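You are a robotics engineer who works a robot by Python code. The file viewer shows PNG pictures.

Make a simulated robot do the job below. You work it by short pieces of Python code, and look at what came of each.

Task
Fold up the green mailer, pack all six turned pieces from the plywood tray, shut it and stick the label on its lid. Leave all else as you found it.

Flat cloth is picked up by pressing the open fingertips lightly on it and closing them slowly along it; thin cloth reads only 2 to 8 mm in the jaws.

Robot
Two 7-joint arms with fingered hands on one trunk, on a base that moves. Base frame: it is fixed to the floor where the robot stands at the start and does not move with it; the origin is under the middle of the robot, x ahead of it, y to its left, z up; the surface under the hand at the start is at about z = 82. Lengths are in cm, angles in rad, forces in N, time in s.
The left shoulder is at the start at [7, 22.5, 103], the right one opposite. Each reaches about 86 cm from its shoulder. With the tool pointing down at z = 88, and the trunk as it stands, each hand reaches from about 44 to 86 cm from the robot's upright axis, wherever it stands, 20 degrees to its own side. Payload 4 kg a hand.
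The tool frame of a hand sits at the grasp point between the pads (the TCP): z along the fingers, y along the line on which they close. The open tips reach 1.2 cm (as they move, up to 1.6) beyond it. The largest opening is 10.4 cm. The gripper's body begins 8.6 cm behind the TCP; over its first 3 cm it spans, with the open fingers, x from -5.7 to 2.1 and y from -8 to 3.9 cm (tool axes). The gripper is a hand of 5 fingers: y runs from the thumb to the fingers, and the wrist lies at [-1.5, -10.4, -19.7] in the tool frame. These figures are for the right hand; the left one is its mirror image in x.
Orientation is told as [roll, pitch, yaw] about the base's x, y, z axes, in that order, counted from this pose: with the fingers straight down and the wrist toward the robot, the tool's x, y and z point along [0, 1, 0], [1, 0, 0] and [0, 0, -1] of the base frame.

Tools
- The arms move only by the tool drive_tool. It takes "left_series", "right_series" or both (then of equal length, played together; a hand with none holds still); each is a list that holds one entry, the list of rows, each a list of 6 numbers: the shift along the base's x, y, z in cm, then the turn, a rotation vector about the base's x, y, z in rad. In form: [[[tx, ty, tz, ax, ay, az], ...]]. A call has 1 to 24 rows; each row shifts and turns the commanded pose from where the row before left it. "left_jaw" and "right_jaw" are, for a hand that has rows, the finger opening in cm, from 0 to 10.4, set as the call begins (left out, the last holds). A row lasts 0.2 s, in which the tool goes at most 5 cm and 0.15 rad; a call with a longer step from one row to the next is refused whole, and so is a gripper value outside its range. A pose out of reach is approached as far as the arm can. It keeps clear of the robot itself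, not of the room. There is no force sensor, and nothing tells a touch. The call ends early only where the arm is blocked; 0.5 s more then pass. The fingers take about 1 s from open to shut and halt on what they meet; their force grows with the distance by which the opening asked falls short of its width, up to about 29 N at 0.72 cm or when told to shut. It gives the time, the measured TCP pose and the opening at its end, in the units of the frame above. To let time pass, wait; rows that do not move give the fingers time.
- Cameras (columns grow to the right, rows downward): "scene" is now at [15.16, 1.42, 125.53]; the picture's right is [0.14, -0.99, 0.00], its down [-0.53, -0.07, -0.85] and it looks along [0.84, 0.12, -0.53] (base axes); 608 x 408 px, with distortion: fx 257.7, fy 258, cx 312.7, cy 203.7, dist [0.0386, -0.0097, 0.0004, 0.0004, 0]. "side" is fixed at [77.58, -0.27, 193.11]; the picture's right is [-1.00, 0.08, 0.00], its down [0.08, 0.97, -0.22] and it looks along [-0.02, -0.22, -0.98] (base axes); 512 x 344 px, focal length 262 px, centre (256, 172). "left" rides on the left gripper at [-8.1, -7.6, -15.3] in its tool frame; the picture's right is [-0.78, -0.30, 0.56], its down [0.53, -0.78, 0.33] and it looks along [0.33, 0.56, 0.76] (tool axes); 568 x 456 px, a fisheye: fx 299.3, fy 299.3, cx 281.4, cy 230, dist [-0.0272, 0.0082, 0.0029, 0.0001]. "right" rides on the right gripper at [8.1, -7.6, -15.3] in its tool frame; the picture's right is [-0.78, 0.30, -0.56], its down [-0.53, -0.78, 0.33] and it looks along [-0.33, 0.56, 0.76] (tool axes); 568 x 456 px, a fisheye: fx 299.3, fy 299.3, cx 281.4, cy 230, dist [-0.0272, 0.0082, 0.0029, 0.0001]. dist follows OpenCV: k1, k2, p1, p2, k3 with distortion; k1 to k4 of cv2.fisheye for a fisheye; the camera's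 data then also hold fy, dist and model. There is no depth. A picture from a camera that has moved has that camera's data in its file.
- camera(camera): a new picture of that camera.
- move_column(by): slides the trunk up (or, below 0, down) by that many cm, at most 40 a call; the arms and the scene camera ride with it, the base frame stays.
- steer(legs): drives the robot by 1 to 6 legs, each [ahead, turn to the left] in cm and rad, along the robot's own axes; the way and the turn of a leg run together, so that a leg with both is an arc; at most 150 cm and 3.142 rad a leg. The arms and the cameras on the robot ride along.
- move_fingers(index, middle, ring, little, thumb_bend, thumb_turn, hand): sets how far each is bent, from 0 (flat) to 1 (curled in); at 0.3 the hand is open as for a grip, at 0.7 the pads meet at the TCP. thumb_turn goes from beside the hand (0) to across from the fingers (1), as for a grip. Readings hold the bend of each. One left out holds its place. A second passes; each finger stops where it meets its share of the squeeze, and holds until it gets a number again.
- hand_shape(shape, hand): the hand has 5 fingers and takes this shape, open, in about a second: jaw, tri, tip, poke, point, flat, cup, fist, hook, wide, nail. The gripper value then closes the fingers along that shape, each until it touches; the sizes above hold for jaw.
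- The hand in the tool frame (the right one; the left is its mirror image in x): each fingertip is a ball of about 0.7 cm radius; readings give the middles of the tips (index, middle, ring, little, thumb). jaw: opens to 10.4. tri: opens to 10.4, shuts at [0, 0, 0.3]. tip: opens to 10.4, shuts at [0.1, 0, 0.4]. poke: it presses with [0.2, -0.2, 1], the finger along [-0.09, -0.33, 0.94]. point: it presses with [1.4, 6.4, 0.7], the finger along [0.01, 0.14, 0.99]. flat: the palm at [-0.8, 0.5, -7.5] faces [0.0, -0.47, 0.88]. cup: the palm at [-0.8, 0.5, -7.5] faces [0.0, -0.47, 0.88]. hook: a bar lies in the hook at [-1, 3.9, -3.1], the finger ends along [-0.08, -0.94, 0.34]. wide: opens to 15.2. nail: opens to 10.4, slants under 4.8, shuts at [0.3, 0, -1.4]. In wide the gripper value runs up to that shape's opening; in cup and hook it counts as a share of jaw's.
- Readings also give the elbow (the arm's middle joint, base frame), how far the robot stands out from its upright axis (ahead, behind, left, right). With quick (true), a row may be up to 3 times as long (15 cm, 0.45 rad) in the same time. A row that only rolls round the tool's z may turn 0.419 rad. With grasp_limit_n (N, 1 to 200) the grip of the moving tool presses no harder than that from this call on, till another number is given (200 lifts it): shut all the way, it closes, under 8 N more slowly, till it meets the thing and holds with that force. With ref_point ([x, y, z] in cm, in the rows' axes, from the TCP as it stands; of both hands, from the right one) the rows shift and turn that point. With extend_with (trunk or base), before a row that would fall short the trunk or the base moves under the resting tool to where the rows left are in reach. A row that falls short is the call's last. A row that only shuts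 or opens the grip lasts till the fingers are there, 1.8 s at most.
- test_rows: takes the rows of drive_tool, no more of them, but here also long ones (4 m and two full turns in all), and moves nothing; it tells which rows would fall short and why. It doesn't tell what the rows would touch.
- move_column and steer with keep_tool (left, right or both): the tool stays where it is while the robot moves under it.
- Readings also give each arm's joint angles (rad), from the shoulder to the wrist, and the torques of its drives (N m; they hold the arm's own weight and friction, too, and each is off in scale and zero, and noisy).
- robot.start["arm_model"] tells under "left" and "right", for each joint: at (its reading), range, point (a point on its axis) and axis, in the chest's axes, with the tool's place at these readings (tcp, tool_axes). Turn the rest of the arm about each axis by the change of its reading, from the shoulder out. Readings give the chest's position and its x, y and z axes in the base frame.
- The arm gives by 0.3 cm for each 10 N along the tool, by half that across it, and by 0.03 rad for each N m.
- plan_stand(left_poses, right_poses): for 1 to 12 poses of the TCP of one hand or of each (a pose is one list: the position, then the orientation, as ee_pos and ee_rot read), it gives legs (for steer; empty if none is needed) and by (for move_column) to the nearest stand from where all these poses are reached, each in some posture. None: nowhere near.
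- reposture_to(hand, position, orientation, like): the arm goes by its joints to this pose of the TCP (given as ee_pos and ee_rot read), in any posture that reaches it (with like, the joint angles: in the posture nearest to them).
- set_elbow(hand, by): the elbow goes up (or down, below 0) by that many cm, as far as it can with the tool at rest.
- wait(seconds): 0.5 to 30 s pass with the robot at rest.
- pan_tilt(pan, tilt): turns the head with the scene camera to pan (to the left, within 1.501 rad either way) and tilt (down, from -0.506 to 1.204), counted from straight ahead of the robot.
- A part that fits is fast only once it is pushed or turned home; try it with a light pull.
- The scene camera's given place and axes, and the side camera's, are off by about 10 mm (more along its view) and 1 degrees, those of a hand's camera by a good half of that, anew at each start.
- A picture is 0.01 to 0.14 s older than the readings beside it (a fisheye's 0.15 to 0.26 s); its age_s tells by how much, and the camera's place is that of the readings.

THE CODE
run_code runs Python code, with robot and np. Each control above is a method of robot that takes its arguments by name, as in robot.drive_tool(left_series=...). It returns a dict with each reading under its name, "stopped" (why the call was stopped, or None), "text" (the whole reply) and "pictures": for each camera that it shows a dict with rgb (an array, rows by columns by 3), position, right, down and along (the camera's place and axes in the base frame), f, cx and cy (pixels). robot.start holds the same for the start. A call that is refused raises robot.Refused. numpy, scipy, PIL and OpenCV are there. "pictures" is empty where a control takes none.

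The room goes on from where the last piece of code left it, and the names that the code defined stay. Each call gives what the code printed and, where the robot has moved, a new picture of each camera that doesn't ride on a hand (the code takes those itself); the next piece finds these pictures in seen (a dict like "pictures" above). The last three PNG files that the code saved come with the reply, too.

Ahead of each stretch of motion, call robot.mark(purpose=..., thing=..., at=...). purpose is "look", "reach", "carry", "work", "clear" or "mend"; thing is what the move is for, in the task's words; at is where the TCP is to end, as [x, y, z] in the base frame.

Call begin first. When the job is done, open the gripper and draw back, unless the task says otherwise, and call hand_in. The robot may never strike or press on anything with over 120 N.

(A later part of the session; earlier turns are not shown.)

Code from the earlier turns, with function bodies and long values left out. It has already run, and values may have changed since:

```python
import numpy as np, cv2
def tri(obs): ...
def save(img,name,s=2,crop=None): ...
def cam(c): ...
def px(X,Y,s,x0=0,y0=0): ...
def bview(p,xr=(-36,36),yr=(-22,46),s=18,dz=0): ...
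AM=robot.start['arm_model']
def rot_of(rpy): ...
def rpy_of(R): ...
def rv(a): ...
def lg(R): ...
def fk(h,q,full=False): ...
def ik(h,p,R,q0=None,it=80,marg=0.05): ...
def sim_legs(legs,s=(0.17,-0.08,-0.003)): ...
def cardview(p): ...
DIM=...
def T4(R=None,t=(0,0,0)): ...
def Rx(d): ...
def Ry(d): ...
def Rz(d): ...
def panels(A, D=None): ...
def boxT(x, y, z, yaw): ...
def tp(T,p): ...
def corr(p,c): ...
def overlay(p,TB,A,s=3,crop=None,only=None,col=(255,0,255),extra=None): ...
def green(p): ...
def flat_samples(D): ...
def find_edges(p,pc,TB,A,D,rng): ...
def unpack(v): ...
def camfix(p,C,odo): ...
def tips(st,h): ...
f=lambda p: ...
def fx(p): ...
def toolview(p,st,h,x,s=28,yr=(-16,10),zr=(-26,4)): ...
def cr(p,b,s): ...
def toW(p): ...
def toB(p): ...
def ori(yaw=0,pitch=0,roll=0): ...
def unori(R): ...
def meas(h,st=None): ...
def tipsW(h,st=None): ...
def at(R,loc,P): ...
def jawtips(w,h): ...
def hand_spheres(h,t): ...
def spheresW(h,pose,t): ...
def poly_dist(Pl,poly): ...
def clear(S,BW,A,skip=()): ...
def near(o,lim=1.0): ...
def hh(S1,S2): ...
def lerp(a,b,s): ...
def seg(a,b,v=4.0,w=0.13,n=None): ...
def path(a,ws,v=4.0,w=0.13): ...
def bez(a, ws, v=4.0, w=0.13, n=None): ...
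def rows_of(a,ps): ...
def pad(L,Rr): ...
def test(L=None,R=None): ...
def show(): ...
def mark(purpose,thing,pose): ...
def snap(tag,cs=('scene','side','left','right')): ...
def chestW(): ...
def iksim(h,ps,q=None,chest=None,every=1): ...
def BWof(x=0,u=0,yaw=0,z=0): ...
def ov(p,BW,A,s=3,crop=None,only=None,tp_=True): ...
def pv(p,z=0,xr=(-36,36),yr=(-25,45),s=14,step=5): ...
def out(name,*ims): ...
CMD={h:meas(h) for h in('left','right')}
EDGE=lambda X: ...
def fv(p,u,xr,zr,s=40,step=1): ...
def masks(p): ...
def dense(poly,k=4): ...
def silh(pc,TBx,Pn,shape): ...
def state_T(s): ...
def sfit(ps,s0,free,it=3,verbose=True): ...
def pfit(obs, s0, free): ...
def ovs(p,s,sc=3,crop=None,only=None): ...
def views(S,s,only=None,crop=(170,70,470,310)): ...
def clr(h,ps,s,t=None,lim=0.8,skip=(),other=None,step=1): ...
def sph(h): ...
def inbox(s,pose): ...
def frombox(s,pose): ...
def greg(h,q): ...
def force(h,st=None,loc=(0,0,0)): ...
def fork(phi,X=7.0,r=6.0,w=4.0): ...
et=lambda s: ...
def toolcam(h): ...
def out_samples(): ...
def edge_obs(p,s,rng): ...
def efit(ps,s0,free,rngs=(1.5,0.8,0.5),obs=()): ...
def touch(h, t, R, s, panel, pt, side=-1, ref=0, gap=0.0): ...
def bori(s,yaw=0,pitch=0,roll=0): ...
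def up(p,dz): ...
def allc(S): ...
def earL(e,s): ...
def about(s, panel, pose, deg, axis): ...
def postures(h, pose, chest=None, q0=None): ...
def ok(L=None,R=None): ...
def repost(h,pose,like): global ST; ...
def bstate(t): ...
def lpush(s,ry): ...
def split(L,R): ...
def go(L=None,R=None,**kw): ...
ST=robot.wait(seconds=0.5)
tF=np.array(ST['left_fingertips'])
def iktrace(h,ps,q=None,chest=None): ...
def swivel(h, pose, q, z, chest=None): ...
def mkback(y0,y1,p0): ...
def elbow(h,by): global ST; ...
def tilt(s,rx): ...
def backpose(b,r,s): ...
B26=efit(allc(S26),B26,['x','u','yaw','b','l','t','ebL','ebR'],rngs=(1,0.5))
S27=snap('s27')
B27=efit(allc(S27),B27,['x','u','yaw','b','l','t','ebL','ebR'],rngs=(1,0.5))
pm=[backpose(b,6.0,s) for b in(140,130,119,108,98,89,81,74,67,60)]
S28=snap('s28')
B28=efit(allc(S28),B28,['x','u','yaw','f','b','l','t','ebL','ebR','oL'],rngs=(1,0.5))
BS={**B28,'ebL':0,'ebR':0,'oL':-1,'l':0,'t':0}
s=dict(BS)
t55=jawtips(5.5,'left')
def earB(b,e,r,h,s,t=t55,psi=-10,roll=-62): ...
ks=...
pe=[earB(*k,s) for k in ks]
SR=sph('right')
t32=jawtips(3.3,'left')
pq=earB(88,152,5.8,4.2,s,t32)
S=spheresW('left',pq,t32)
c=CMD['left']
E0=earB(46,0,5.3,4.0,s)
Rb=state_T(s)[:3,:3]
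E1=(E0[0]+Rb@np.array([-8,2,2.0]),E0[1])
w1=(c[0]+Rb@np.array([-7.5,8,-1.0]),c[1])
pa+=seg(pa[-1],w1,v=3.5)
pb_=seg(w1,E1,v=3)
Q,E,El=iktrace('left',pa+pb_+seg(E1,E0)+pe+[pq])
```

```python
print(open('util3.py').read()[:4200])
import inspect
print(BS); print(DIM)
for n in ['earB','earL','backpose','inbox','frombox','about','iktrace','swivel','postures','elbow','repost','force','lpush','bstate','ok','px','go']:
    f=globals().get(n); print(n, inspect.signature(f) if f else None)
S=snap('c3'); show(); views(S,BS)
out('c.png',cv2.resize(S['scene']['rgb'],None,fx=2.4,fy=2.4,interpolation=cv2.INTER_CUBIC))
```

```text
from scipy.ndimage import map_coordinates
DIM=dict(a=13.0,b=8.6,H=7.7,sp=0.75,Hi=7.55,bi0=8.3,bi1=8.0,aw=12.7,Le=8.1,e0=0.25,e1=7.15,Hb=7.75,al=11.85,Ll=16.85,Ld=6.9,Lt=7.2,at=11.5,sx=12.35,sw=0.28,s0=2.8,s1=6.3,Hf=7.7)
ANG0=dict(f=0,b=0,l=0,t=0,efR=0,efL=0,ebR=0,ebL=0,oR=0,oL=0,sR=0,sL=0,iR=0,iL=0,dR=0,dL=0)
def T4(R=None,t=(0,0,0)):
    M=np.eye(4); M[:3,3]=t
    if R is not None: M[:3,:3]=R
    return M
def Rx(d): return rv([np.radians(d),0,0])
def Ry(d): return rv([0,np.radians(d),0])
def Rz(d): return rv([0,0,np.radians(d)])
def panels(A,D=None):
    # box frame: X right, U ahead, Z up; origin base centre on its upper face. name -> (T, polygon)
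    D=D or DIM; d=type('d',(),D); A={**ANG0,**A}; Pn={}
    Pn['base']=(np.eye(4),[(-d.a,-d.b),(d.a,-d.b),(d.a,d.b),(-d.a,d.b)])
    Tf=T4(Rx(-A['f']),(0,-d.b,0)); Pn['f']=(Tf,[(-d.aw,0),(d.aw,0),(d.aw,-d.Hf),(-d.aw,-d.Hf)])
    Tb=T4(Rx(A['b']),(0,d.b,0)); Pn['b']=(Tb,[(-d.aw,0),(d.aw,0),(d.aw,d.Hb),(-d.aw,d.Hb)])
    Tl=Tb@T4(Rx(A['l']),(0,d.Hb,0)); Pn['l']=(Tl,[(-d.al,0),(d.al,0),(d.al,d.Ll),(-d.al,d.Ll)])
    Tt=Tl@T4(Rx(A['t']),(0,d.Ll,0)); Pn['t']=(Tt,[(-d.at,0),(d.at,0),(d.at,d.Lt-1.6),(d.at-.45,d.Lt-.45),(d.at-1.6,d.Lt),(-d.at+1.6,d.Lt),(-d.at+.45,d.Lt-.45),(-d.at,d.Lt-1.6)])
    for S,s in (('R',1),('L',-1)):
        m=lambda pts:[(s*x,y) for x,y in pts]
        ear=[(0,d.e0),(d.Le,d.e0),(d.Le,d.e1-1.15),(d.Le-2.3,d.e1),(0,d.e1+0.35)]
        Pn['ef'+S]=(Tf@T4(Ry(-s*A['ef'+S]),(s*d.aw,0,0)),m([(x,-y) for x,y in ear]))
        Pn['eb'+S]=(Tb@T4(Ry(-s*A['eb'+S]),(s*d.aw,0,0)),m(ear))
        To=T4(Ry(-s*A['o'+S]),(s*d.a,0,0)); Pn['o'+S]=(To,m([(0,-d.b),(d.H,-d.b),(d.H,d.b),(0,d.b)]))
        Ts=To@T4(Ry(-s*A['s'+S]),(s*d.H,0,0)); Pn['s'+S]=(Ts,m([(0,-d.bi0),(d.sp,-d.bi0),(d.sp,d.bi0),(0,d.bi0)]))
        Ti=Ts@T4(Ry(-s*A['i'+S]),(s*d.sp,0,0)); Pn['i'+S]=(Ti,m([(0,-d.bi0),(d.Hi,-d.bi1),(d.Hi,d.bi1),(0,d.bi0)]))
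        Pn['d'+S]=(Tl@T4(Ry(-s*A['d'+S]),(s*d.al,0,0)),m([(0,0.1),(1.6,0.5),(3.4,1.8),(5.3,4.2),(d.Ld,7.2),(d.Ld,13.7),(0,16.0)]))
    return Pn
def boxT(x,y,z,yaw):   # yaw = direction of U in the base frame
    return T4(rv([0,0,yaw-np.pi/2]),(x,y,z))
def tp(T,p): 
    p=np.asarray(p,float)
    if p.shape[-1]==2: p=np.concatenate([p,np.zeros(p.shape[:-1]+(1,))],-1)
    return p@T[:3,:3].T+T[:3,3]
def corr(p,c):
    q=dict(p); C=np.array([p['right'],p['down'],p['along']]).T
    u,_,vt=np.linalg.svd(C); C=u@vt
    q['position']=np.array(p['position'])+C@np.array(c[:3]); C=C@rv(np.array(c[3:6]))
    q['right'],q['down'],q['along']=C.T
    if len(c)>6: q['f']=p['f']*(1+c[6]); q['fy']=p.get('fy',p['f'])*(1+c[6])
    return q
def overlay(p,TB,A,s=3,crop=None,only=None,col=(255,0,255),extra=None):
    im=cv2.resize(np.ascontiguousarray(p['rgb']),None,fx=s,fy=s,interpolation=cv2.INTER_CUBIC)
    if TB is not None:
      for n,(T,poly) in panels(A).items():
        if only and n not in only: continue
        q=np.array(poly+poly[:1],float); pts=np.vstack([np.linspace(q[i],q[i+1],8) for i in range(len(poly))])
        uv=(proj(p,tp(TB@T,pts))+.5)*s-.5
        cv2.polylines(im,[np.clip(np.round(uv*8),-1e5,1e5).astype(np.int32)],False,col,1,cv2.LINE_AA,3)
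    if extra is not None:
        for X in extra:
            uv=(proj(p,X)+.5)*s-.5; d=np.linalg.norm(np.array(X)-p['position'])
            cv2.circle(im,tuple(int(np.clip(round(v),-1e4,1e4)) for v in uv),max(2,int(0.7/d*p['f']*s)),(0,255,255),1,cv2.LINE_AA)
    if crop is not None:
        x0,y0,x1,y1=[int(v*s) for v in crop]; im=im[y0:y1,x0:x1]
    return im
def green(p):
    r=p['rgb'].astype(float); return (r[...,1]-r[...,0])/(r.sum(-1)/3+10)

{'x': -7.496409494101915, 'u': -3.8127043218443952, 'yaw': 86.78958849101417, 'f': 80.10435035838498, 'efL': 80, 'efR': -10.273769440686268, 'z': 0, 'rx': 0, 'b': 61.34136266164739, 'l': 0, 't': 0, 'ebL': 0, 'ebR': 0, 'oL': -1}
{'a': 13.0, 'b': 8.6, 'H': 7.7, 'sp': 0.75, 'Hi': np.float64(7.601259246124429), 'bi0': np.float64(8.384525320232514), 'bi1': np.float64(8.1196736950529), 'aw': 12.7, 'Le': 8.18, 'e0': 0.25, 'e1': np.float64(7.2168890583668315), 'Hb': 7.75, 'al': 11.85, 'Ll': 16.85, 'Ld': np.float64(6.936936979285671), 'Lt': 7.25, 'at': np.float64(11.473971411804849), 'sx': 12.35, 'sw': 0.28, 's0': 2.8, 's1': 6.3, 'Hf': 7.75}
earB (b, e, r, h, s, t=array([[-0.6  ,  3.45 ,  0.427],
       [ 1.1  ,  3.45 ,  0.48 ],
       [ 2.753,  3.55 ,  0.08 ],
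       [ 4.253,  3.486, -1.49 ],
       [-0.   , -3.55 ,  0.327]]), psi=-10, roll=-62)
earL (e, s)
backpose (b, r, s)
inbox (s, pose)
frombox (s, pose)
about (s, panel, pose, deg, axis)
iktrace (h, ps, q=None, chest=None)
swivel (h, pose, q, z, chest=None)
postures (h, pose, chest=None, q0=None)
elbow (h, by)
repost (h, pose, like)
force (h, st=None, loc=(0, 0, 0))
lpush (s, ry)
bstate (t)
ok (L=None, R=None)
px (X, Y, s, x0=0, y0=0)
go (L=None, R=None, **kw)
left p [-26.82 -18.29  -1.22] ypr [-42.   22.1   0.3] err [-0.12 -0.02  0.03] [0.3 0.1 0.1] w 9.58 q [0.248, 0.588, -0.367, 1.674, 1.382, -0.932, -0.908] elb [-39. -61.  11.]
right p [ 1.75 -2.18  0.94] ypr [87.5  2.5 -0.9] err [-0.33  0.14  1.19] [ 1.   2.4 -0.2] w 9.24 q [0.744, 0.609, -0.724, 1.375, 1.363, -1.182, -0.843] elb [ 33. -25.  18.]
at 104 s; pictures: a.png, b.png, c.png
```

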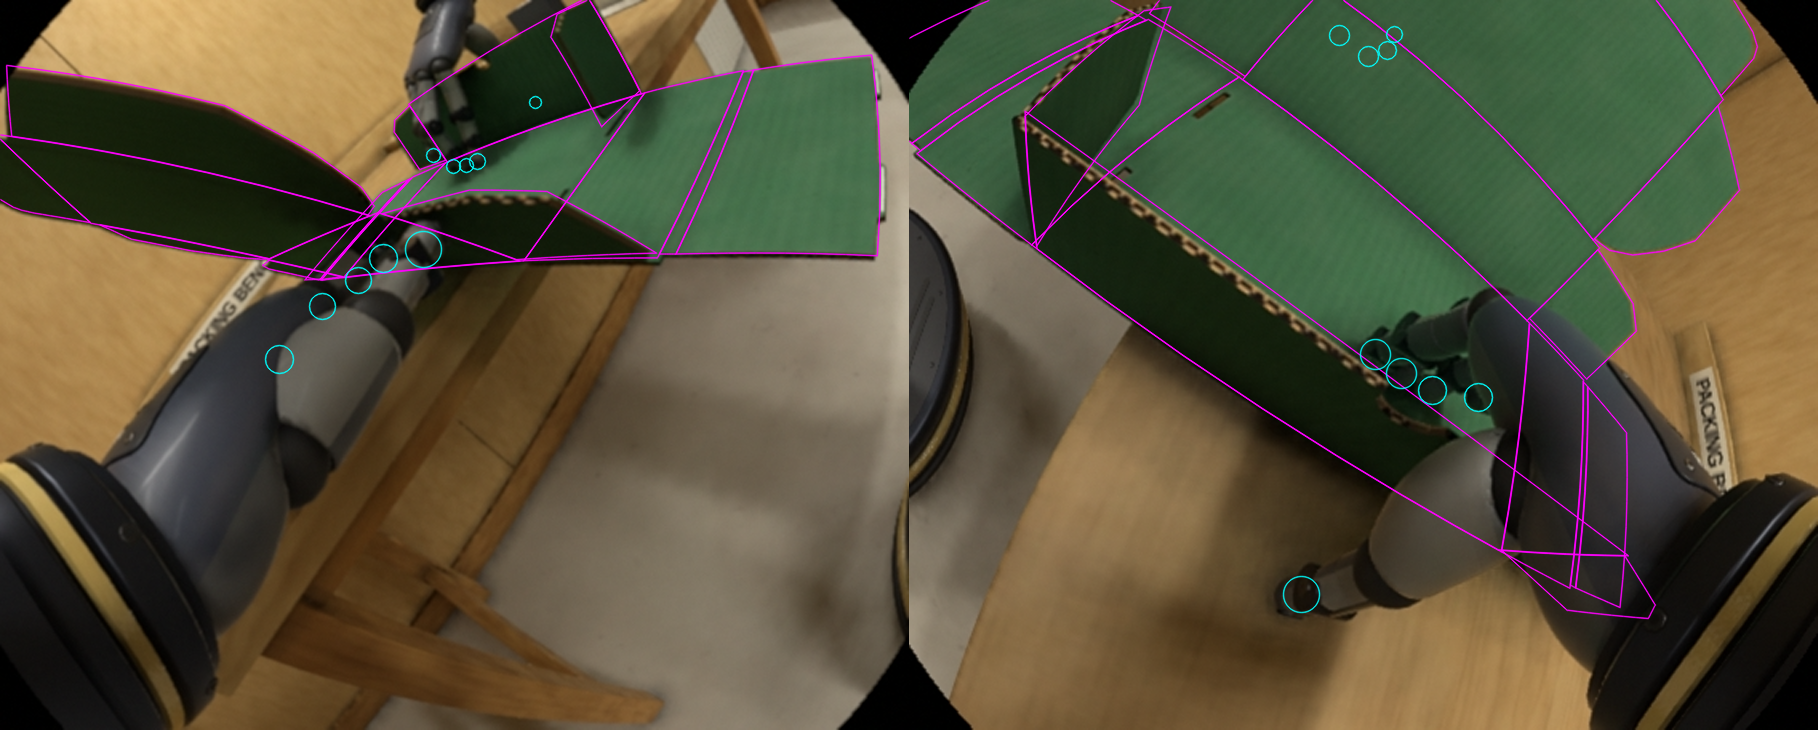

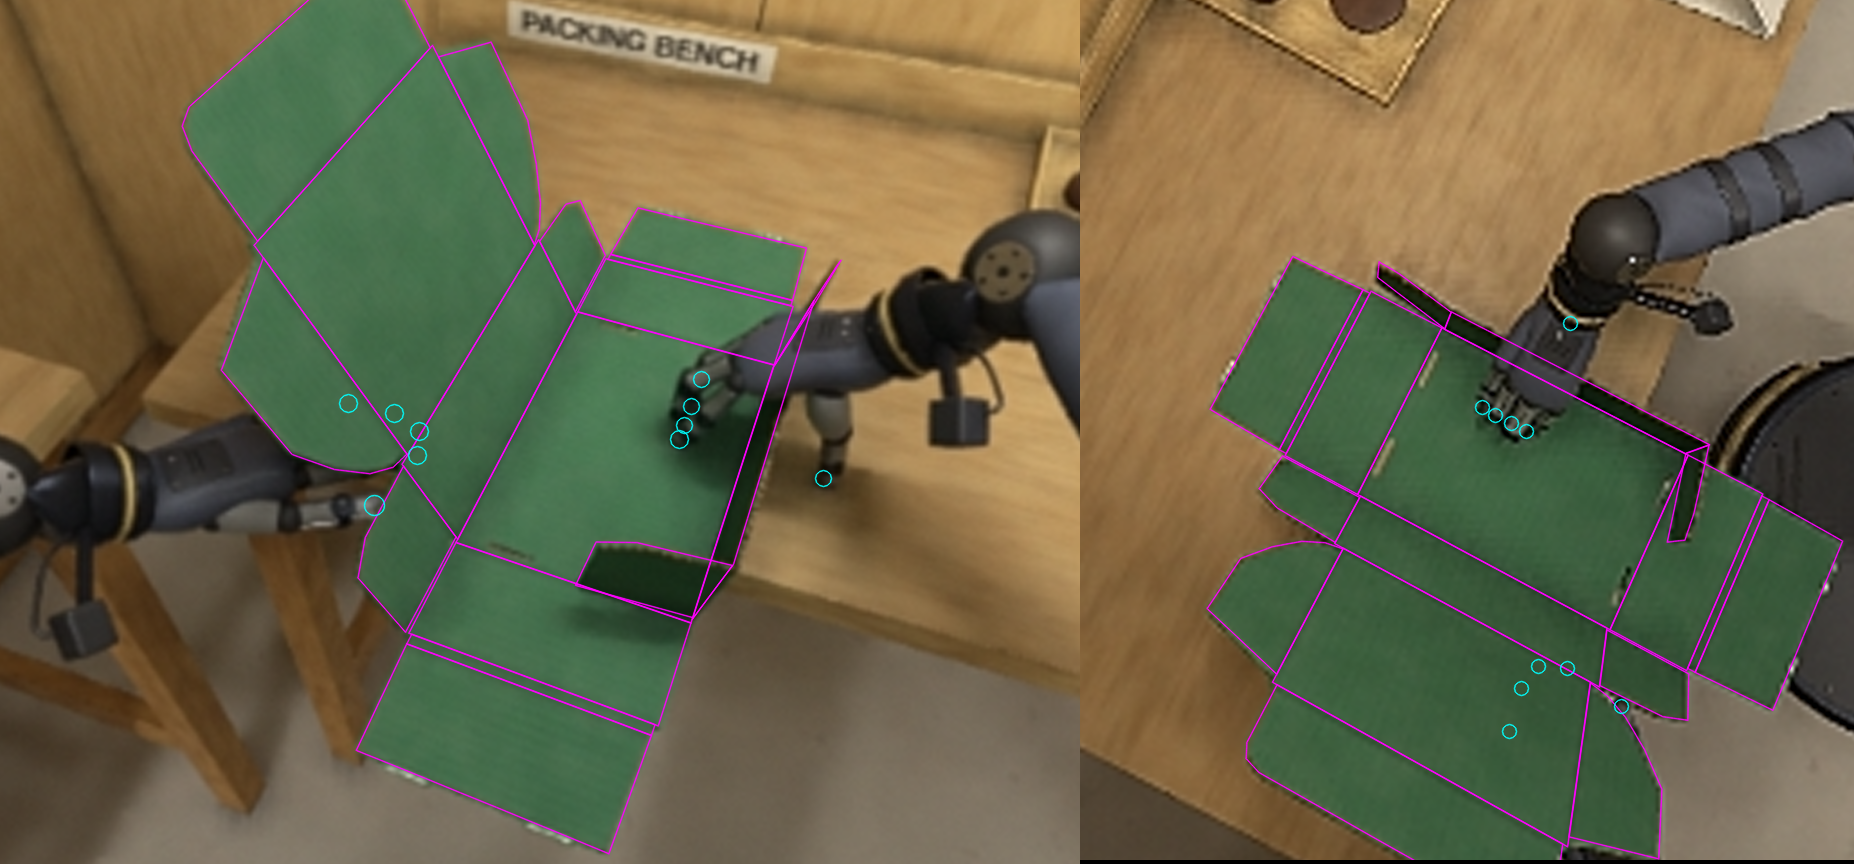

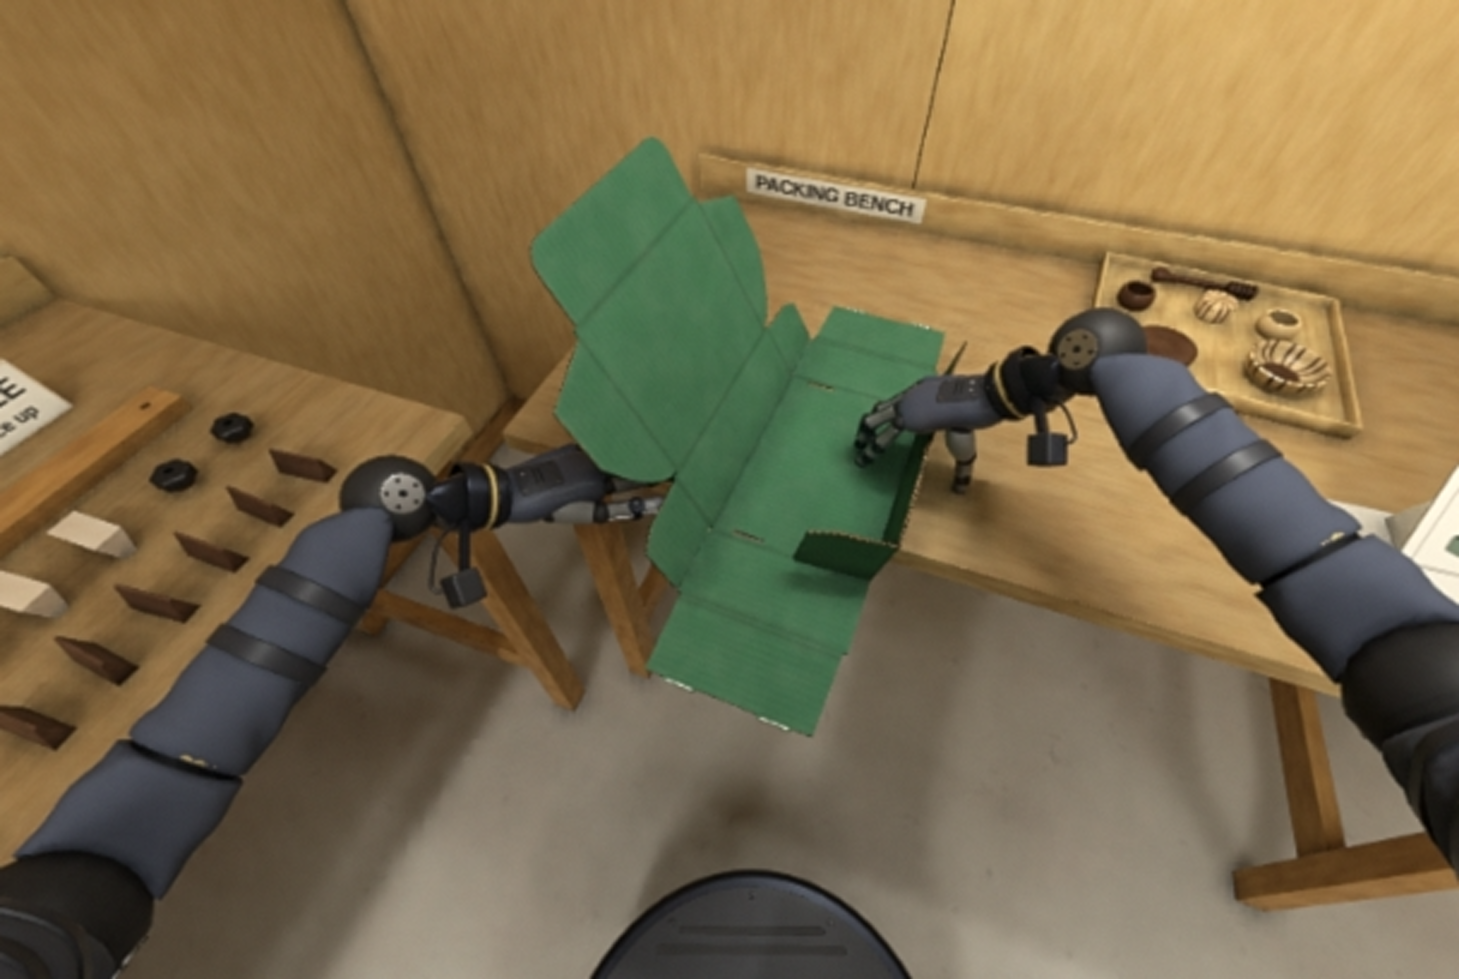

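```python
print(np.array(AM['left']['range']).T); print(np.array(AM['right']['range']).T)
print(np.array(AM['left']['point']).round(1)); print(np.array(AM['left']['axis']).round(2)); print(AM['left']['at'])
o,C=chestW(); print(o,C.round(2))
for h in('left','right'):
    p,R,pts,axs=fk(h,np.array(ST[h+'_joint angles']),True); print(h,(pts@C.T+o).round(1))
print(ST['text'])
r=iktrace('left',[CMD['left']]); print(r)
print(inbox(BS,meas('right'))[0], inbox(BS,meas('left'))[0], force('right'), force('left'))
import dis
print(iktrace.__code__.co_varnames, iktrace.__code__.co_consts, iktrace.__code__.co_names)
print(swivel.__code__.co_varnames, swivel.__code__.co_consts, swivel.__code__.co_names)
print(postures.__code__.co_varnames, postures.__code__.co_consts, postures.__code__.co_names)
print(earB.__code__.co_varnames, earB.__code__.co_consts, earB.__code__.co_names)
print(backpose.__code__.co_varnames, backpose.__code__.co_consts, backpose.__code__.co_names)
```

```text
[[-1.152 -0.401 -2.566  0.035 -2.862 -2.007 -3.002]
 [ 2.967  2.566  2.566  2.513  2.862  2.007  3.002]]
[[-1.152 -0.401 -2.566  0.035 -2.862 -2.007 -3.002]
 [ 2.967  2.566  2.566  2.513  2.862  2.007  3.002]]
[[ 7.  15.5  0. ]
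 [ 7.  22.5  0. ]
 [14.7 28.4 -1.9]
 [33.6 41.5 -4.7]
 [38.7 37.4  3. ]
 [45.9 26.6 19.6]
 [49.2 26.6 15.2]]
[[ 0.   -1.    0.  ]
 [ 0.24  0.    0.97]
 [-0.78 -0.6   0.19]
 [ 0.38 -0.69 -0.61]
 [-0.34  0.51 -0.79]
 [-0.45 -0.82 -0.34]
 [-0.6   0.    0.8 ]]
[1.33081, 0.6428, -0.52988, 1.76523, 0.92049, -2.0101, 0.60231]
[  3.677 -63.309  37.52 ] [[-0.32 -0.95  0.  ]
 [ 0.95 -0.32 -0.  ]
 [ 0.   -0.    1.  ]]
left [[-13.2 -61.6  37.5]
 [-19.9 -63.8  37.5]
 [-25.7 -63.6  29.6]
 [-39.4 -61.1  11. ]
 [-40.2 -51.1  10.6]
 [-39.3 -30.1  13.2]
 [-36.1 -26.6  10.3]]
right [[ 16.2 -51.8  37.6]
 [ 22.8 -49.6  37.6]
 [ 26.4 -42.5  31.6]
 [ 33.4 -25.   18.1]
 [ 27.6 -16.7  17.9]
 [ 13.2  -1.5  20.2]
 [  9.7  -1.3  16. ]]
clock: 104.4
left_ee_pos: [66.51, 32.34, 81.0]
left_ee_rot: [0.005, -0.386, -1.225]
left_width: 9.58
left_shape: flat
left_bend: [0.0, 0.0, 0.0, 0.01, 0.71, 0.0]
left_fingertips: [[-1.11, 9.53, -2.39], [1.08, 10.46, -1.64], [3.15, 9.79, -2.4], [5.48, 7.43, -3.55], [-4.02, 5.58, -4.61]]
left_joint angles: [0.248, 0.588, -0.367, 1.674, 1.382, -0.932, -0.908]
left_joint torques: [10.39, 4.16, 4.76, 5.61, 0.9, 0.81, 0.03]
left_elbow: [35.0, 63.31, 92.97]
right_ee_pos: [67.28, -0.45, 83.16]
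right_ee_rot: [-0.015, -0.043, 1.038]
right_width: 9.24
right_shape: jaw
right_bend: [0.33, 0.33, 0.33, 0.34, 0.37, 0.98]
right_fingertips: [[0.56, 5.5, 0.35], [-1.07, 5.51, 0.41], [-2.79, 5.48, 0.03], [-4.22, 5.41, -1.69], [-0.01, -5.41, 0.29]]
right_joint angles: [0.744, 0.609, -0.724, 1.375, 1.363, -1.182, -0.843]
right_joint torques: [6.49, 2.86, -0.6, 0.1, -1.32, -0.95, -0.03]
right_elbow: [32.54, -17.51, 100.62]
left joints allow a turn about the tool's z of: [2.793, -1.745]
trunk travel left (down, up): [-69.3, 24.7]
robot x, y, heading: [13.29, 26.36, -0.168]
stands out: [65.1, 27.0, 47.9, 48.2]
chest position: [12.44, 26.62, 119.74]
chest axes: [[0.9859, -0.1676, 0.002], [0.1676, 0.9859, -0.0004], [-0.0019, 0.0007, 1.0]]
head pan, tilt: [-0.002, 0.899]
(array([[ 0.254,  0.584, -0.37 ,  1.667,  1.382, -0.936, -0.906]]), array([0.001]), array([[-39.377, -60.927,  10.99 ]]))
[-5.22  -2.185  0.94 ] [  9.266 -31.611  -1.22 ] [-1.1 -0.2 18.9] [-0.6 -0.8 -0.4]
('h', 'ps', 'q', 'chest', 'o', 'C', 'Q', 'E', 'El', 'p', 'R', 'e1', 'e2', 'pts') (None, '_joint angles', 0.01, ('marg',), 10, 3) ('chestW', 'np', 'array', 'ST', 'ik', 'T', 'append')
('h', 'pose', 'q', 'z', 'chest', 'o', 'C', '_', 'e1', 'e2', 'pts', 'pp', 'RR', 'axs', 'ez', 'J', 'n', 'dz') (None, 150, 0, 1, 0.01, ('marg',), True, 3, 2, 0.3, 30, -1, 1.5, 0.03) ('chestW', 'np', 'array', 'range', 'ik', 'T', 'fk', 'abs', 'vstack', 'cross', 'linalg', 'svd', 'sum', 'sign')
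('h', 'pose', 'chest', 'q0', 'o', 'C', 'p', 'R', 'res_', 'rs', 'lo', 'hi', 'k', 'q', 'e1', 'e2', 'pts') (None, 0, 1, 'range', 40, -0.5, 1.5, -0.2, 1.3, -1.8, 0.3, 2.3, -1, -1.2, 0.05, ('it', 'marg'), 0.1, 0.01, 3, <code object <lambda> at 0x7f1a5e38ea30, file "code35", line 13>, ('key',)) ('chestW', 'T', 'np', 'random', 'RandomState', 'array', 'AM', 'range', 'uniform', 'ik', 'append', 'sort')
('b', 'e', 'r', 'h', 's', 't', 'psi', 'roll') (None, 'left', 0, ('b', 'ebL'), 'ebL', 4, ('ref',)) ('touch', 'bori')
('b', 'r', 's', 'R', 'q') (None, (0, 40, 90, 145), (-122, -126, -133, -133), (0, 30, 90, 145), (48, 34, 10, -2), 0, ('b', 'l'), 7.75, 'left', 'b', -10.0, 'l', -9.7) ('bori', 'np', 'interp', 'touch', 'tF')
at 104 s; pictures: none, as the robot has not moved
```

```python
src='''
def Bw(s,p): return tp(state_T(s),p)
def wB(s,P): T=state_T(s); return (np.asarray(P,float)-T[:3,3])@T[:3,:3]
def tipat(h,s,w,i,P,yaw,pitch=0,roll=0,t=None):
    t=jawtips(w,h) if t is None else np.array(t); return at(bori(s,yaw,pitch,roll),t[i],Bw(s,P))
def jrep(h,ps,q=None,chest=None,every=3):
    Q,E,El=iktrace(h,ps,q,chest); lo,hi=np.array(AM[h]['range']).T
    for i in range(len(ps)):
        if i%every==0 or i==len(ps)-1 or E[i]>0.2: print('  ',i,Q[i].round(2),'e',E[i].round(1),'elb',El[i].round(0),'marg',np.minimum(Q[i]-lo,hi-Q[i]).min().round(2))
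    return Q[-1]
'''
open('util7.py','w').write(src); exec(src)
s=dict(BS)
def ebp(e,r,w,psi=-32,roll=-58,z=4.1,U0=8.8):
    a=np.radians(e); P=np.array([-12.7-r*np.cos(a),U0-r*np.sin(a),z])+0.9*np.array([-np.sin(a),np.cos(a),0])
    return tipat('left',s,w,4,P,psi,0,roll)
T0=tipat('left',s,9,4,(-19.5,13.6,4.1),-45,0,-52)
Tw=(CMD['left'][0]+Bw(s,(-6.5,3.5,3.5))-Bw(s,(0,0,0)),CMD['left'][1])
Tpre=tipat('left',s,9,4,(-23,15.5,5.0),-52,0,-48)
print(unori(state_T(s)[:3,:3].T@CMD['left'][1]), np.degrees(np.linalg.norm(lg(Tpre[1]@CMD['left'][1].T))), wB(s,Tpre[0]), wB(s,Tw[0]))
P0=bez(CMD['left'],[Tw,Tpre],v=4,w=0.14)
clr('left',P0,s,lim=1.5)
ks=[(0,6.8,9,-40),(20,6.8,9,-37),(40,6.6,9,-34),(60,6.2,9,-32),(80,5.8,9,-32),(100,5.5,6.6,-32),(115,5.4,5.8,-32),(130,5.3,5,-32),(150,5.3,3.9,-32)]
PE=[ebp(e,r,w,psi) for e,r,w,psi in ks]
for (e,r,w,psi),p in zip(ks,PE):
    t=jawtips(w,'left'); Sx=spheresW('left',p,t)
    print(e,'tips',wB(s,p[0]+t@p[1].T)[[0,2,3,4]].round(1).tolist())
    for b in (65,90): 
        ss={**s,'b':b,'ebL':e}; print('    b',b,near(clear(Sx,state_T(ss),ss),1.2))
jrep('left',P0+path(P0[-1],[T0]+PE))
```

```text
[-128.859   22.       0.   ] 82.69161104586777 [-18.938  18.91    5.168] [-22.009  21.863   2.253]
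  left 0 [-28.2 -20.8   0.5] {'dL': (1.2, 0), 'l': (1.2, 0), 'b': (1.3, 0), 'ebL': (1.4, 0)} 
0 tips [[-12.4, 17.5, 4.6], [-14.0, 18.9, 1.8], [-15.9, 20.2, 1.5], [-19.5, 9.7, 4.1]]
    b 65 {'ebL': (-0.8, 14)}
    b 90 {'ebL': (0.1, 4)}
20 tips [[-12.8, 15.5, 4.6], [-14.3, 16.8, 1.8], [-16.3, 18.0, 1.5], [-19.4, 7.3, 4.1]]
    b 65 {'ebL': (-0.9, 14)}
    b 90 {'ebL': (0.1, 4)}
40 tips [[-12.1, 13.7, 4.6], [-13.8, 15.0, 1.8], [-15.8, 16.1, 1.5], [-18.3, 5.2, 4.1]]
    b 65 {'ebL': (-0.7, 4)}
    b 90 {'ebL': (0.1, 4)}
60 tips [[-10.7, 12.6, 4.6], [-12.4, 13.7, 1.8], [-14.5, 14.8, 1.5], [-16.6, 3.9, 4.1]]
    b 65 {'ebL': (-0.6, 4), 'dL': (0.1, 10), 'b': (0.4, 10), 'l': (0.8, 10)}
    b 90 {'ebL': (-0.0, 4)}
80 tips [[-8.7, 11.9, 4.6], [-10.4, 13.1, 1.8], [-12.5, 14.1, 1.5], [-14.6, 3.2, 4.1]]
    b 65 {'dL': (-1.1, 20), 'b': (-0.3, 10), 'l': (-0.3, 10), 'ebL': (-0.3, 4)}
    b 90 {'ebL': (-0.1, 4)}
100 tips [[-8.0, 9.9, 4.6], [-9.7, 11.1, 1.9], [-11.6, 12.1, 1.5], [-12.6, 3.2, 4.1]]
    b 65 {'dL': (-0.9, 20), 'b': (-0.8, 10), 'l': (-0.8, 10), 'ebL': (-0.0, 10)}
    b 90 {'ebL': (-0.1, 4), 'b': (0.3, 0), 'dL': (1.0, 14)}
115 tips [[-7.0, 9.5, 4.6], [-8.7, 10.7, 1.9], [-10.6, 11.8, 1.5], [-11.2, 3.5, 4.1]]
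    b 65 {'dL': (-0.9, 20), 'b': (-0.7, 10), 'l': (-0.7, 10), 'ebL': (0.3, 4)}
    b 90 {'ebL': (-0.2, 4), 'b': (-0.1, 0), 'dL': (0.1, 14)}
130 tips [[-6.2, 9.5, 4.6], [-7.9, 10.6, 1.9], [-9.7, 11.7, 1.4], [-10.0, 4.2, 4.1]]
    b 65 {'dL': (-1.2, 20), 'l': (-0.9, 10), 'b': (-0.9, 10), 'ebL': (0.6, 4)}
    b 90 {'dL': (-0.7, 14), 'ebL': (-0.2, 4), 'b': (-0.1, 0)}
150 tips [[-5.4, 9.7, 4.6], [-7.1, 10.9, 1.9], [-8.8, 12.0, 1.4], [-8.6, 5.4, 4.1]]
    b 65 {'dL': (-1.7, 20), 'l': (-1.1, 20), 'b': (-0.9, 10), 'ebL': (0.7, 20), 'table': (1.1, 3)}
    b 90 {'dL': (-1.3, 14), 'ebL': (-0.5, 14), 'b': (-0.2, 14), 'l': (0.4, 14), 'table': (1.1, 3)}
   0 [ 0.17  0.65 -0.3   1.77  1.41 -0.92 -0.81] e 0.0 elb [-41. -64.  12.] marg 0.75
   3 [ 0.03  0.67 -0.18  1.9   1.31 -0.83 -0.35] e 0.0 elb [-40. -68.  12.] marg 0.62
   6 [-0.05  0.59 -0.1   2.    1.06 -0.83  0.16] e 0.0 elb [-37. -69.  10.] marg 0.52
   9 [-0.09  0.41 -0.03  2.09  0.76 -0.96  0.63] e 0.0 elb [-32. -69.   7.] marg 0.43
   12 [-0.08  0.19 -0.05  2.06  0.48 -0.94  0.84] e 0.0 elb [-26. -66.   5.] marg 0.45
   15 [-0.24 -0.06 -0.11  2.14  0.21 -0.81  0.9 ] e 0.0 elb [-16. -69.   5.] marg 0.34
   18 [-0.2  -0.3  -0.17  2.03 -0.08 -0.75  0.93] e 0.0 elb [ -9. -65.   6.] marg 0.1
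   21 [-0.11 -0.35 -0.16  1.93 -0.13 -0.74  0.94] e 0.0 elb [ -8. -61.   7.] marg 0.05
   22 [-0.07 -0.34 -0.14  1.89 -0.11 -0.75  0.94] e 0.0 elb [ -9. -60.   7.] marg 0.06
at 104 s; pictures: none, as the robot has not moved
```

```python
def ebp(e,r,w,psi=-32,roll=-76,z=4.7,U0=8.8):
    a=np.radians(e); P=np.array([-12.7-r*np.cos(a),U0-r*np.sin(a),z])+0.9*np.array([-np.sin(a),np.cos(a),0])
    return tipat('left',s,w,4,P,psi,0,roll)
ks=[(0,6.8,9,-45,-62,4.0),(20,6.8,9,-42,-66,4.0),(40,6.6,9,-38,-70,4.2),(60,6.2,9,-34,-74,4.4),(80,5.8,9,-30,-77,4.6),(100,5.5,6.4,-26,-79,4.7),(115,5.4,5.6,-22,-80,4.7),(130,5.3,4.8,-20,-80,4.7),(148,5.3,3.5,-18,-80,4.7)]
PE=[ebp(*k) for k in ks]
for k,p in zip(ks,PE):
    e,w=k[0],k[2]
    t=jawtips(w,'left'); Sx=spheresW('left',p,t)
    print(e,'tips',wB(s,p[0]+t@p[1].T)[[0,2,3,4]].round(1).tolist())
    for b in (70,90): 
        ss={**s,'b':b,'ebL':e}; print('    b',b,near(clear(Sx,state_T(ss),ss),1.2))
q=jrep('left',P0+path(P0[-1],[T0]+PE))
for z in (10,14,18,24,30):
    r=swivel('left',PE[-1],q,z); print(z,np.round(r,2) if isinstance(r,np.ndarray) else r)
```

```text
0 tips [[-11.8, 16.9, 4.5], [-13.1, 18.3, 1.6], [-14.9, 19.7, 1.2], [-19.5, 9.7, 4.0]]
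    b 70 {'ebL': (-0.9, 14)}
    b 90 {'ebL': (0.1, 4)}
20 tips [[-12.1, 14.9, 4.5], [-13.3, 16.1, 1.5], [-15.1, 17.4, 0.9], [-19.4, 7.3, 4.0]]
    b 70 {'ebL': (-0.6, 4)}
    b 90 {'ebL': (0.1, 4)}
40 tips [[-11.6, 13.3, 4.7], [-12.7, 14.3, 1.7], [-14.6, 15.5, 0.9], [-18.3, 5.2, 4.2]]
    b 70 {'ebL': (-0.8, 4)}
    b 90 {'ebL': (0.1, 4)}
60 tips [[-10.5, 12.4, 4.9], [-11.5, 13.2, 1.8], [-13.4, 14.2, 0.8], [-16.6, 3.9, 4.4]]
    b 70 {'ebL': (-0.6, 4), 'b': (0.9, 0)}
    b 90 {'ebL': (-0.0, 4)}
80 tips [[-9.1, 12.2, 5.2], [-10.0, 12.8, 1.9], [-11.9, 13.7, 0.9], [-14.6, 3.2, 4.6]]
    b 70 {'ebL': (-0.3, 4), 'b': (0.6, 0), 'l': (1.0, 10), 'dL': (1.1, 10)}
    b 90 {'ebL': (-0.1, 4)}
100 tips [[-9.0, 10.2, 5.3], [-9.8, 10.8, 2.0], [-11.6, 11.5, 0.9], [-12.6, 3.2, 4.7]]
    b 70 {'b': (-0.9, 10), 'ebL': (0.1, 4), 'dL': (0.3, 10), 'l': (0.3, 10)}
    b 90 {'ebL': (-0.1, 4), 'b': (0.6, 0)}
115 tips [[-8.4, 10.0, 5.3], [-9.2, 10.5, 2.0], [-10.9, 11.1, 0.8], [-11.2, 3.5, 4.7]]
    b 70 {'b': (-0.8, 1), 'l': (0.1, 10), 'dL': (0.1, 10), 'ebL': (0.2, 10)}
    b 90 {'ebL': (-0.2, 4), 'b': (0.4, 0)}
130 tips [[-7.6, 10.0, 5.3], [-8.5, 10.4, 2.0], [-10.1, 11.0, 0.8], [-10.0, 4.2, 4.7]]
    b 70 {'b': (-0.8, 1), 'dL': (0.1, 10), 'ebL': (0.1, 10), 'l': (0.1, 10)}
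    b 90 {'ebL': (-0.2, 4), 'b': (0.4, 0)}
148 tips [[-6.9, 9.9, 5.3], [-7.8, 10.3, 2.1], [-9.4, 10.9, 0.8], [-8.7, 5.2, 4.7]]
    b 70 {'b': (-0.8, 1), 'l': (0.0, 10), 'dL': (0.0, 10), 'ebL': (0.4, 10), 'table': (0.8, 3)}
    b 90 {'ebL': (-0.3, 4), 'b': (0.3, 0), 'table': (0.8, 3)}
   0 [ 0.17  0.65 -0.3   1.77  1.41 -0.92 -0.81] e 0.0 elb [-41. -64.  12.] marg 0.75
   3 [ 0.03  0.67 -0.18  1.9   1.31 -0.83 -0.35] e 0.0 elb [-40. -68.  12.] marg 0.62
   6 [-0.05  0.59 -0.1   2.    1.06 -0.83  0.16] e 0.0 elb [-37. -69.  10.] marg 0.52
   9 [-0.09  0.41 -0.03  2.09  0.76 -0.96  0.63] e 0.0 elb [-32. -69.   7.] marg 0.43
   12 [-0.08  0.19 -0.05  2.06  0.48 -0.94  0.84] e 0.0 elb [-26. -66.   5.] marg 0.45
   15 [-0.23  0.05 -0.1   2.06  0.51 -0.66  0.81] e 0.0 elb [-19. -70.   5.] marg 0.45
   18 [-0.27 -0.25 -0.13  1.93  0.35 -0.35  0.8 ] e 0.0 elb [-10. -68.   6.] marg 0.16
   21 [-0.25 -0.39 -0.16  1.81 -0.28 -0.17  1.33] e 0.0 elb [ -6. -65.   8.] marg 0.01
   22 [-0.22 -0.39 -0.16  1.77 -0.6  -0.18  1.65] e 0.0 elb [ -6. -64.   7.] marg 0.01
10 [-0.22 -0.4  -0.16  1.77 -0.59 -0.18  1.63]
14 [-0.22 -0.4  -0.16  1.77 -0.59 -0.18  1.63]
18 [-0.22 -0.4  -0.16  1.77 -0.59 -0.18  1.63]
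24 [-0.22 -0.4  -0.16  1.77 -0.59 -0.18  1.63]
30 [-0.22 -0.4  -0.16  1.77 -0.59 -0.18  1.63]
at 104 s; pictures: none, as the robot has not moved
```

```python
src='''
def family(h,pose,q,sgn,chest=None,n=60,st=0.06):
    o,C=chest or chestW(); p=C.T@(pose[0]-o); R=C.T@pose[1]; out=[]; prev=None
    for k in range(n):
        q,e1,e2,pts=ik(h,p,R,q,marg=0.01)
        if e1>0.2: break
        out.append((q.copy(),pts[3]@C.T+o))
        pp,RR,pts,axs=fk(h,q,True); J=np.vstack([np.cross(axs,pp-pts).T/30,axs.T]); nv=np.linalg.svd(J)[2][-1]
        nv=nv*(np.sign(nv@prev) if prev is not None else sgn*np.sign(nv[1]-nv[2])); prev=nv; q=q+st*nv
    return out
def chest_at(x,u,hd,z=37.55): return np.array([x,u,z]),Rz(90+hd)
'''
open('util7.py','a').write(src); exec(src)
for qq,el in family('left',PE[-1],q,1,st=0.12)[::4]: print(qq.round(2),el.round(0))
# the roll's key poses (index/middle tip on the flap)
def rollpose(P,pitch,w,s=s): return tipat('left',s,w,1,(P[0],0.3,P[1]),-90,pitch,0)
RK=[rollpose(*k) for k in [((-27,-1.2),70,8),((-25,7),70,8),((-19.5,12.5),65,8),((-13.5,14),58,8),((-8.5,12),45,8),((-6.3,8),30,7),((-7.5,4.2),12,4.5),((-11.3,2.8),0,1)]]
for ch in [None,chest_at(3.7,-63.3,0),chest_at(10,-63.3,8),chest_at(12,-62,0),chest_at(14,-66,10)]:
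    print('chest',ch and ch[0],ch and np.degrees(np.arctan2(ch[1][1,0],ch[1][0,0]))-90)
    for h in('right','left'):
        q0=np.array(ST[h+'_joint angles']); c0=chestW()
        if ch is not None:
            for t in np.linspace(0,1,8)[1:]: q0=iktrace(h,[CMD[h]],q0,lerp(c0,ch,t))[0][-1]
        if h=='right': print('  right',q0.round(2))
    q1=jrep('left',P0+path(P0[-1],[T0]+PE),q0,ch,every=11)
    print('  roll'); jrep('left',path(PE[-1],RK),q1,ch,every=6)
```

```text
[-0.22 -0.39 -0.16  1.77 -0.6  -0.18  1.65] [ -6. -64.   7.]
[-0.19 -0.3  -0.24  1.77 -0.88 -0.25  2.02] [ -9. -64.   6.]
[-0.14 -0.13 -0.39  1.77 -1.05 -0.41  2.35] [-14. -65.   5.]
[-0.02  0.09 -0.61  1.77 -1.08 -0.64  2.61] [-22. -63.   5.]
[ 0.15  0.28 -0.86  1.77 -1.01 -0.87  2.81] [-29. -60.   6.]
[ 0.37  0.41 -1.15  1.77 -0.92 -1.08  2.98] [-35. -56.   9.]
[ 0.39  0.42 -1.17  1.77 -0.91 -1.1   2.99] [-35. -56.   9.]
[ 0.39  0.42 -1.17  1.77 -0.91 -1.1   2.99] [-35. -56.   9.]
[ 0.39  0.42 -1.17  1.77 -0.91 -1.1   2.99] [-35. -56.   9.]
[ 0.39  0.42 -1.17  1.77 -0.91 -1.1   2.99] [-35. -56.   9.]
[ 0.39  0.42 -1.17  1.77 -0.91 -1.1   2.99] [-35. -56.   9.]
[ 0.39  0.42 -1.17  1.77 -0.91 -1.1   2.99] [-35. -56.   9.]
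[ 0.39  0.42 -1.17  1.77 -0.91 -1.1   2.99] [-35. -56.   9.]
[ 0.39  0.42 -1.17  1.77 -0.91 -1.1   2.99] [-35. -56.   9.]
[ 0.39  0.42 -1.17  1.77 -0.91 -1.1   2.99] [-35. -56.   9.]
chest None None
  right [ 0.74  0.61 -0.72  1.38  1.36 -1.18 -0.84]
   0 [ 0.17  0.65 -0.3   1.77  1.41 -0.92 -0.81] e 0.0 elb [-41. -64.  12.] marg 0.75
   11 [-0.08  0.27 -0.03  2.09  0.57 -0.98  0.8 ] e 0.0 elb [-28. -67.   6.] marg 0.42
   22 [-0.22 -0.39 -0.16  1.77 -0.6  -0.18  1.65] e 0.0 elb [ -6. -64.   7.] marg 0.01
  roll
   0 [-0.28 -0.39 -0.16  1.77 -0.86 -0.07  1.8 ] e 0.0 elb [ -6. -66.   8.] marg 0.01
   6 [-0.52 -0.22 -0.23  1.7  -0.22  0.51  0.54] e 0.0 elb [ -8. -75.   9.] marg 0.19
   12 [-0.68 -0.14 -0.22  1.7  -0.47  0.82  0.18] e 0.0 elb [ -9. -80.  11.] marg 0.27
   18 [-0.36 -0.04 -0.54  2.12 -0.61 -0.17  0.38] e 0.0 elb [-14. -73.   6.] marg 0.36
   24 [ 0.11 -0.07 -0.63  1.98 -0.25 -1.08  0.25] e 0.0 elb [-18. -58.   5.] marg 0.33
   28 [ 0.26 -0.18 -0.57  1.87 -0.13 -1.55  0.17] e 0.0 elb [-16. -52.   7.] marg 0.22
chest [  3.7  -63.3   37.55] 0.0
  right [ 0.99  0.1  -0.9   0.89  1.31 -1.24 -1.05]
   0 [-0.44  0.85  0.2   1.94  1.62 -0.71 -0.87] e 0.0 elb [-44. -64.  17.] marg 0.57
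   11 [-0.46  0.32  0.37  2.25  0.68 -0.86  0.86] e 0.0 elb [-30. -68.   9.] marg 0.26
   22 [-0.32 -0.39  0.1   1.97 -0.6  -0.17  1.73] e 0.0 elb [ -6. -64.   8.] marg 0.01
  roll
   0 [-0.38 -0.39  0.09  1.96 -1.25 -0.08  2.27] e 0.0 elb [ -6. -66.   8.] marg 0.01
   6 [-0.56  0.15 -0.38  1.81 -2.34 -0.78  2.94] e 0.0 elb [-23. -72.   9.] marg 0.07
   12 [-0.7   0.21 -0.45  1.75 -2.7  -0.96  2.61] e 0.0 elb [-25. -76.  12.] marg 0.16
   18 [-0.62 -0.21 -0.21  2.28 -2.56  0.05  2.27] e 0.0 elb [-12. -73.  10.] marg 0.19
   20 [-0.44 -0.39 -0.08  2.27 -2.85  0.45  2.48] e 1.1 elb [ -6. -68.   9.] marg 0.01
   21 [-0.39 -0.39 -0.03  2.26 -2.85  0.56  2.5 ] e 2.0 elb [ -6. -66.   9.] marg 0.01
   22 [-0.34 -0.39  0.02  2.24 -2.85  0.67  2.51] e 3.0 elb [ -6. -65.   8.] marg 0.01
   23 [-0.28 -0.39  0.07  2.22 -2.85  0.78  2.53] e 3.9 elb [ -6. -63.   8.] marg 0.01
   24 [-0.23 -0.39  0.12  2.22 -2.85  0.91  2.54] e 4.9 elb [ -6. -61.   7.] marg 0.01
   25 [-0.18 -0.39  0.16  2.21 -2.85  1.04  2.56] e 5.9 elb [ -7. -60.   7.] marg 0.01
   26 [-0.13 -0.39  0.21  2.19 -2.85  1.16  2.57] e 6.8 elb [ -7. -58.   7.] marg 0.01
   27 [-0.11 -0.39  0.25  2.2  -2.85  1.28  2.58] e 7.7 elb [ -7. -58.   7.] marg 0.01
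   28 [-0.09 -0.39  0.28  2.21 -2.85  1.39  2.6 ] e 8.5 elb [ -7. -57.   7.] marg 0.01
chest [ 10.   -63.3   37.55] 8.0
  right [ 0.95  0.18 -0.89  0.99  1.26 -1.19 -0.9 ]
   0 [-0.13  0.84  0.05  1.73  1.7  -0.89 -1.  ] e 0.0 elb [-38. -64.  16.] marg 0.78
   11 [-0.33  0.61  0.21  2.08  0.82 -0.75  0.92] e 0.0 elb [-31. -69.  12.] marg 0.43
   22 [-0.21 -0.36  0.17  1.91  0.26 -0.23  0.89] e 0.0 elb [ -1. -62.   7.] marg 0.04
  roll
   0 [-0.28 -0.31  0.11  1.91  0.25 -0.12  0.84] e 0.0 elb [ -3. -65.   7.] marg 0.1
   6 [-0.56 -0.1  -0.04  1.8  -0.03  0.51  0.56] e 0.0 elb [ -8. -75.   9.] marg 0.3
   12 [-0.74 -0.07 -0.03  1.77 -0.31  0.85  0.2 ] e 0.0 elb [ -8. -80.  12.] marg 0.33
   18 [-0.47  0.08 -0.24  2.26 -0.4  -0.13  0.35] e 0.0 elb [-14. -73.   7.] marg 0.26
   24 [ 0.02  0.18 -0.38  2.17 -0.08 -1.08  0.29] e 0.0 elb [-19. -58.   5.] marg 0.35
   28 [ 0.22  0.13 -0.37  2.07  0.07 -1.59  0.24] e 0.0 elb [-18. -51.   6.] marg 0.42
chest [ 12.   -62.    37.55] 0.0
  right [ 1.01 -0.07 -0.94  0.77  1.25 -1.16 -0.98]
   0 [-0.5   0.85  0.39  1.76  1.86 -0.88 -1.13] e 0.0 elb [-36. -63.  18.] marg 0.65
   11 [-0.72  0.74  0.46  2.11  0.94 -0.51  0.99] e 0.0 elb [-33. -69.  18.] marg 0.4
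   22 [-0.3  -0.3   0.31  2.02  0.34 -0.23  0.94] e 0.0 elb [ -1. -62.   7.] marg 0.1
  roll
   0 [-0.38 -0.25  0.25  2.01  0.32 -0.11  0.89] e 0.0 elb [ -3. -65.   7.] marg 0.15
   6 [-0.67 -0.11  0.1   1.85  0.03  0.58  0.59] e 0.0 elb [ -7. -74.  11.] marg 0.29
   12 [-0.83 -0.12  0.12  1.78 -0.26  0.94  0.23] e 0.0 elb [ -7. -78.  14.] marg 0.29
   18 [-0.65  0.06 -0.04  2.34 -0.35 -0.04  0.38] e 0.0 elb [-12. -73.  10.] marg 0.17
   24 [-0.15  0.31 -0.2   2.31 -0.04 -1.06  0.35] e 0.0 elb [-20. -58.   6.] marg 0.21
   28 [ 0.08  0.31 -0.22  2.23  0.16 -1.59  0.31] e 0.0 elb [-20. -51.   6.] marg 0.29
chest [ 14.   -66.    37.55] 10.0
  right [ 1.03  0.06 -0.87  0.74  1.27 -1.15 -0.99]
   0 [ 0.09  0.81 -0.04  1.52  1.73 -1.01 -1.09] e 0.0 elb [-34. -63.  15.] marg 0.99
   11 [-0.18  0.77  0.08  1.91  0.94 -0.67  0.91] e 0.0 elb [-32. -69.  14.] marg 0.6
   22 [-0.09 -0.26  0.18  1.81  0.25 -0.27  0.98] e 0.0 elb [ -1. -62.   6.] marg 0.14
  roll
   0 [-0.16 -0.21  0.13  1.82  0.23 -0.16  0.93] e 0.0 elb [ -2. -65.   5.] marg 0.19
   6 [-0.45 -0.03 -0.01  1.75 -0.04  0.45  0.64] e 0.0 elb [ -6. -75.   7.] marg 0.37
   12 [-0.63  0.01 -0.    1.74 -0.3   0.79  0.29] e 0.0 elb [ -6. -81.  10.] marg 0.41
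   18 [-0.33  0.21 -0.22  2.19 -0.35 -0.17  0.46] e 0.0 elb [-14. -73.   6.] marg 0.33
   24 [ 0.18  0.36 -0.45  2.06  0.05 -1.04  0.41] e 0.0 elb [-21. -58.   7.] marg 0.45
   28 [ 0.37  0.33 -0.48  1.95  0.28 -1.5   0.36] e 0.0 elb [-21. -52.   9.] marg 0.51
at 104 s; pictures: none, as the robot has not moved
```

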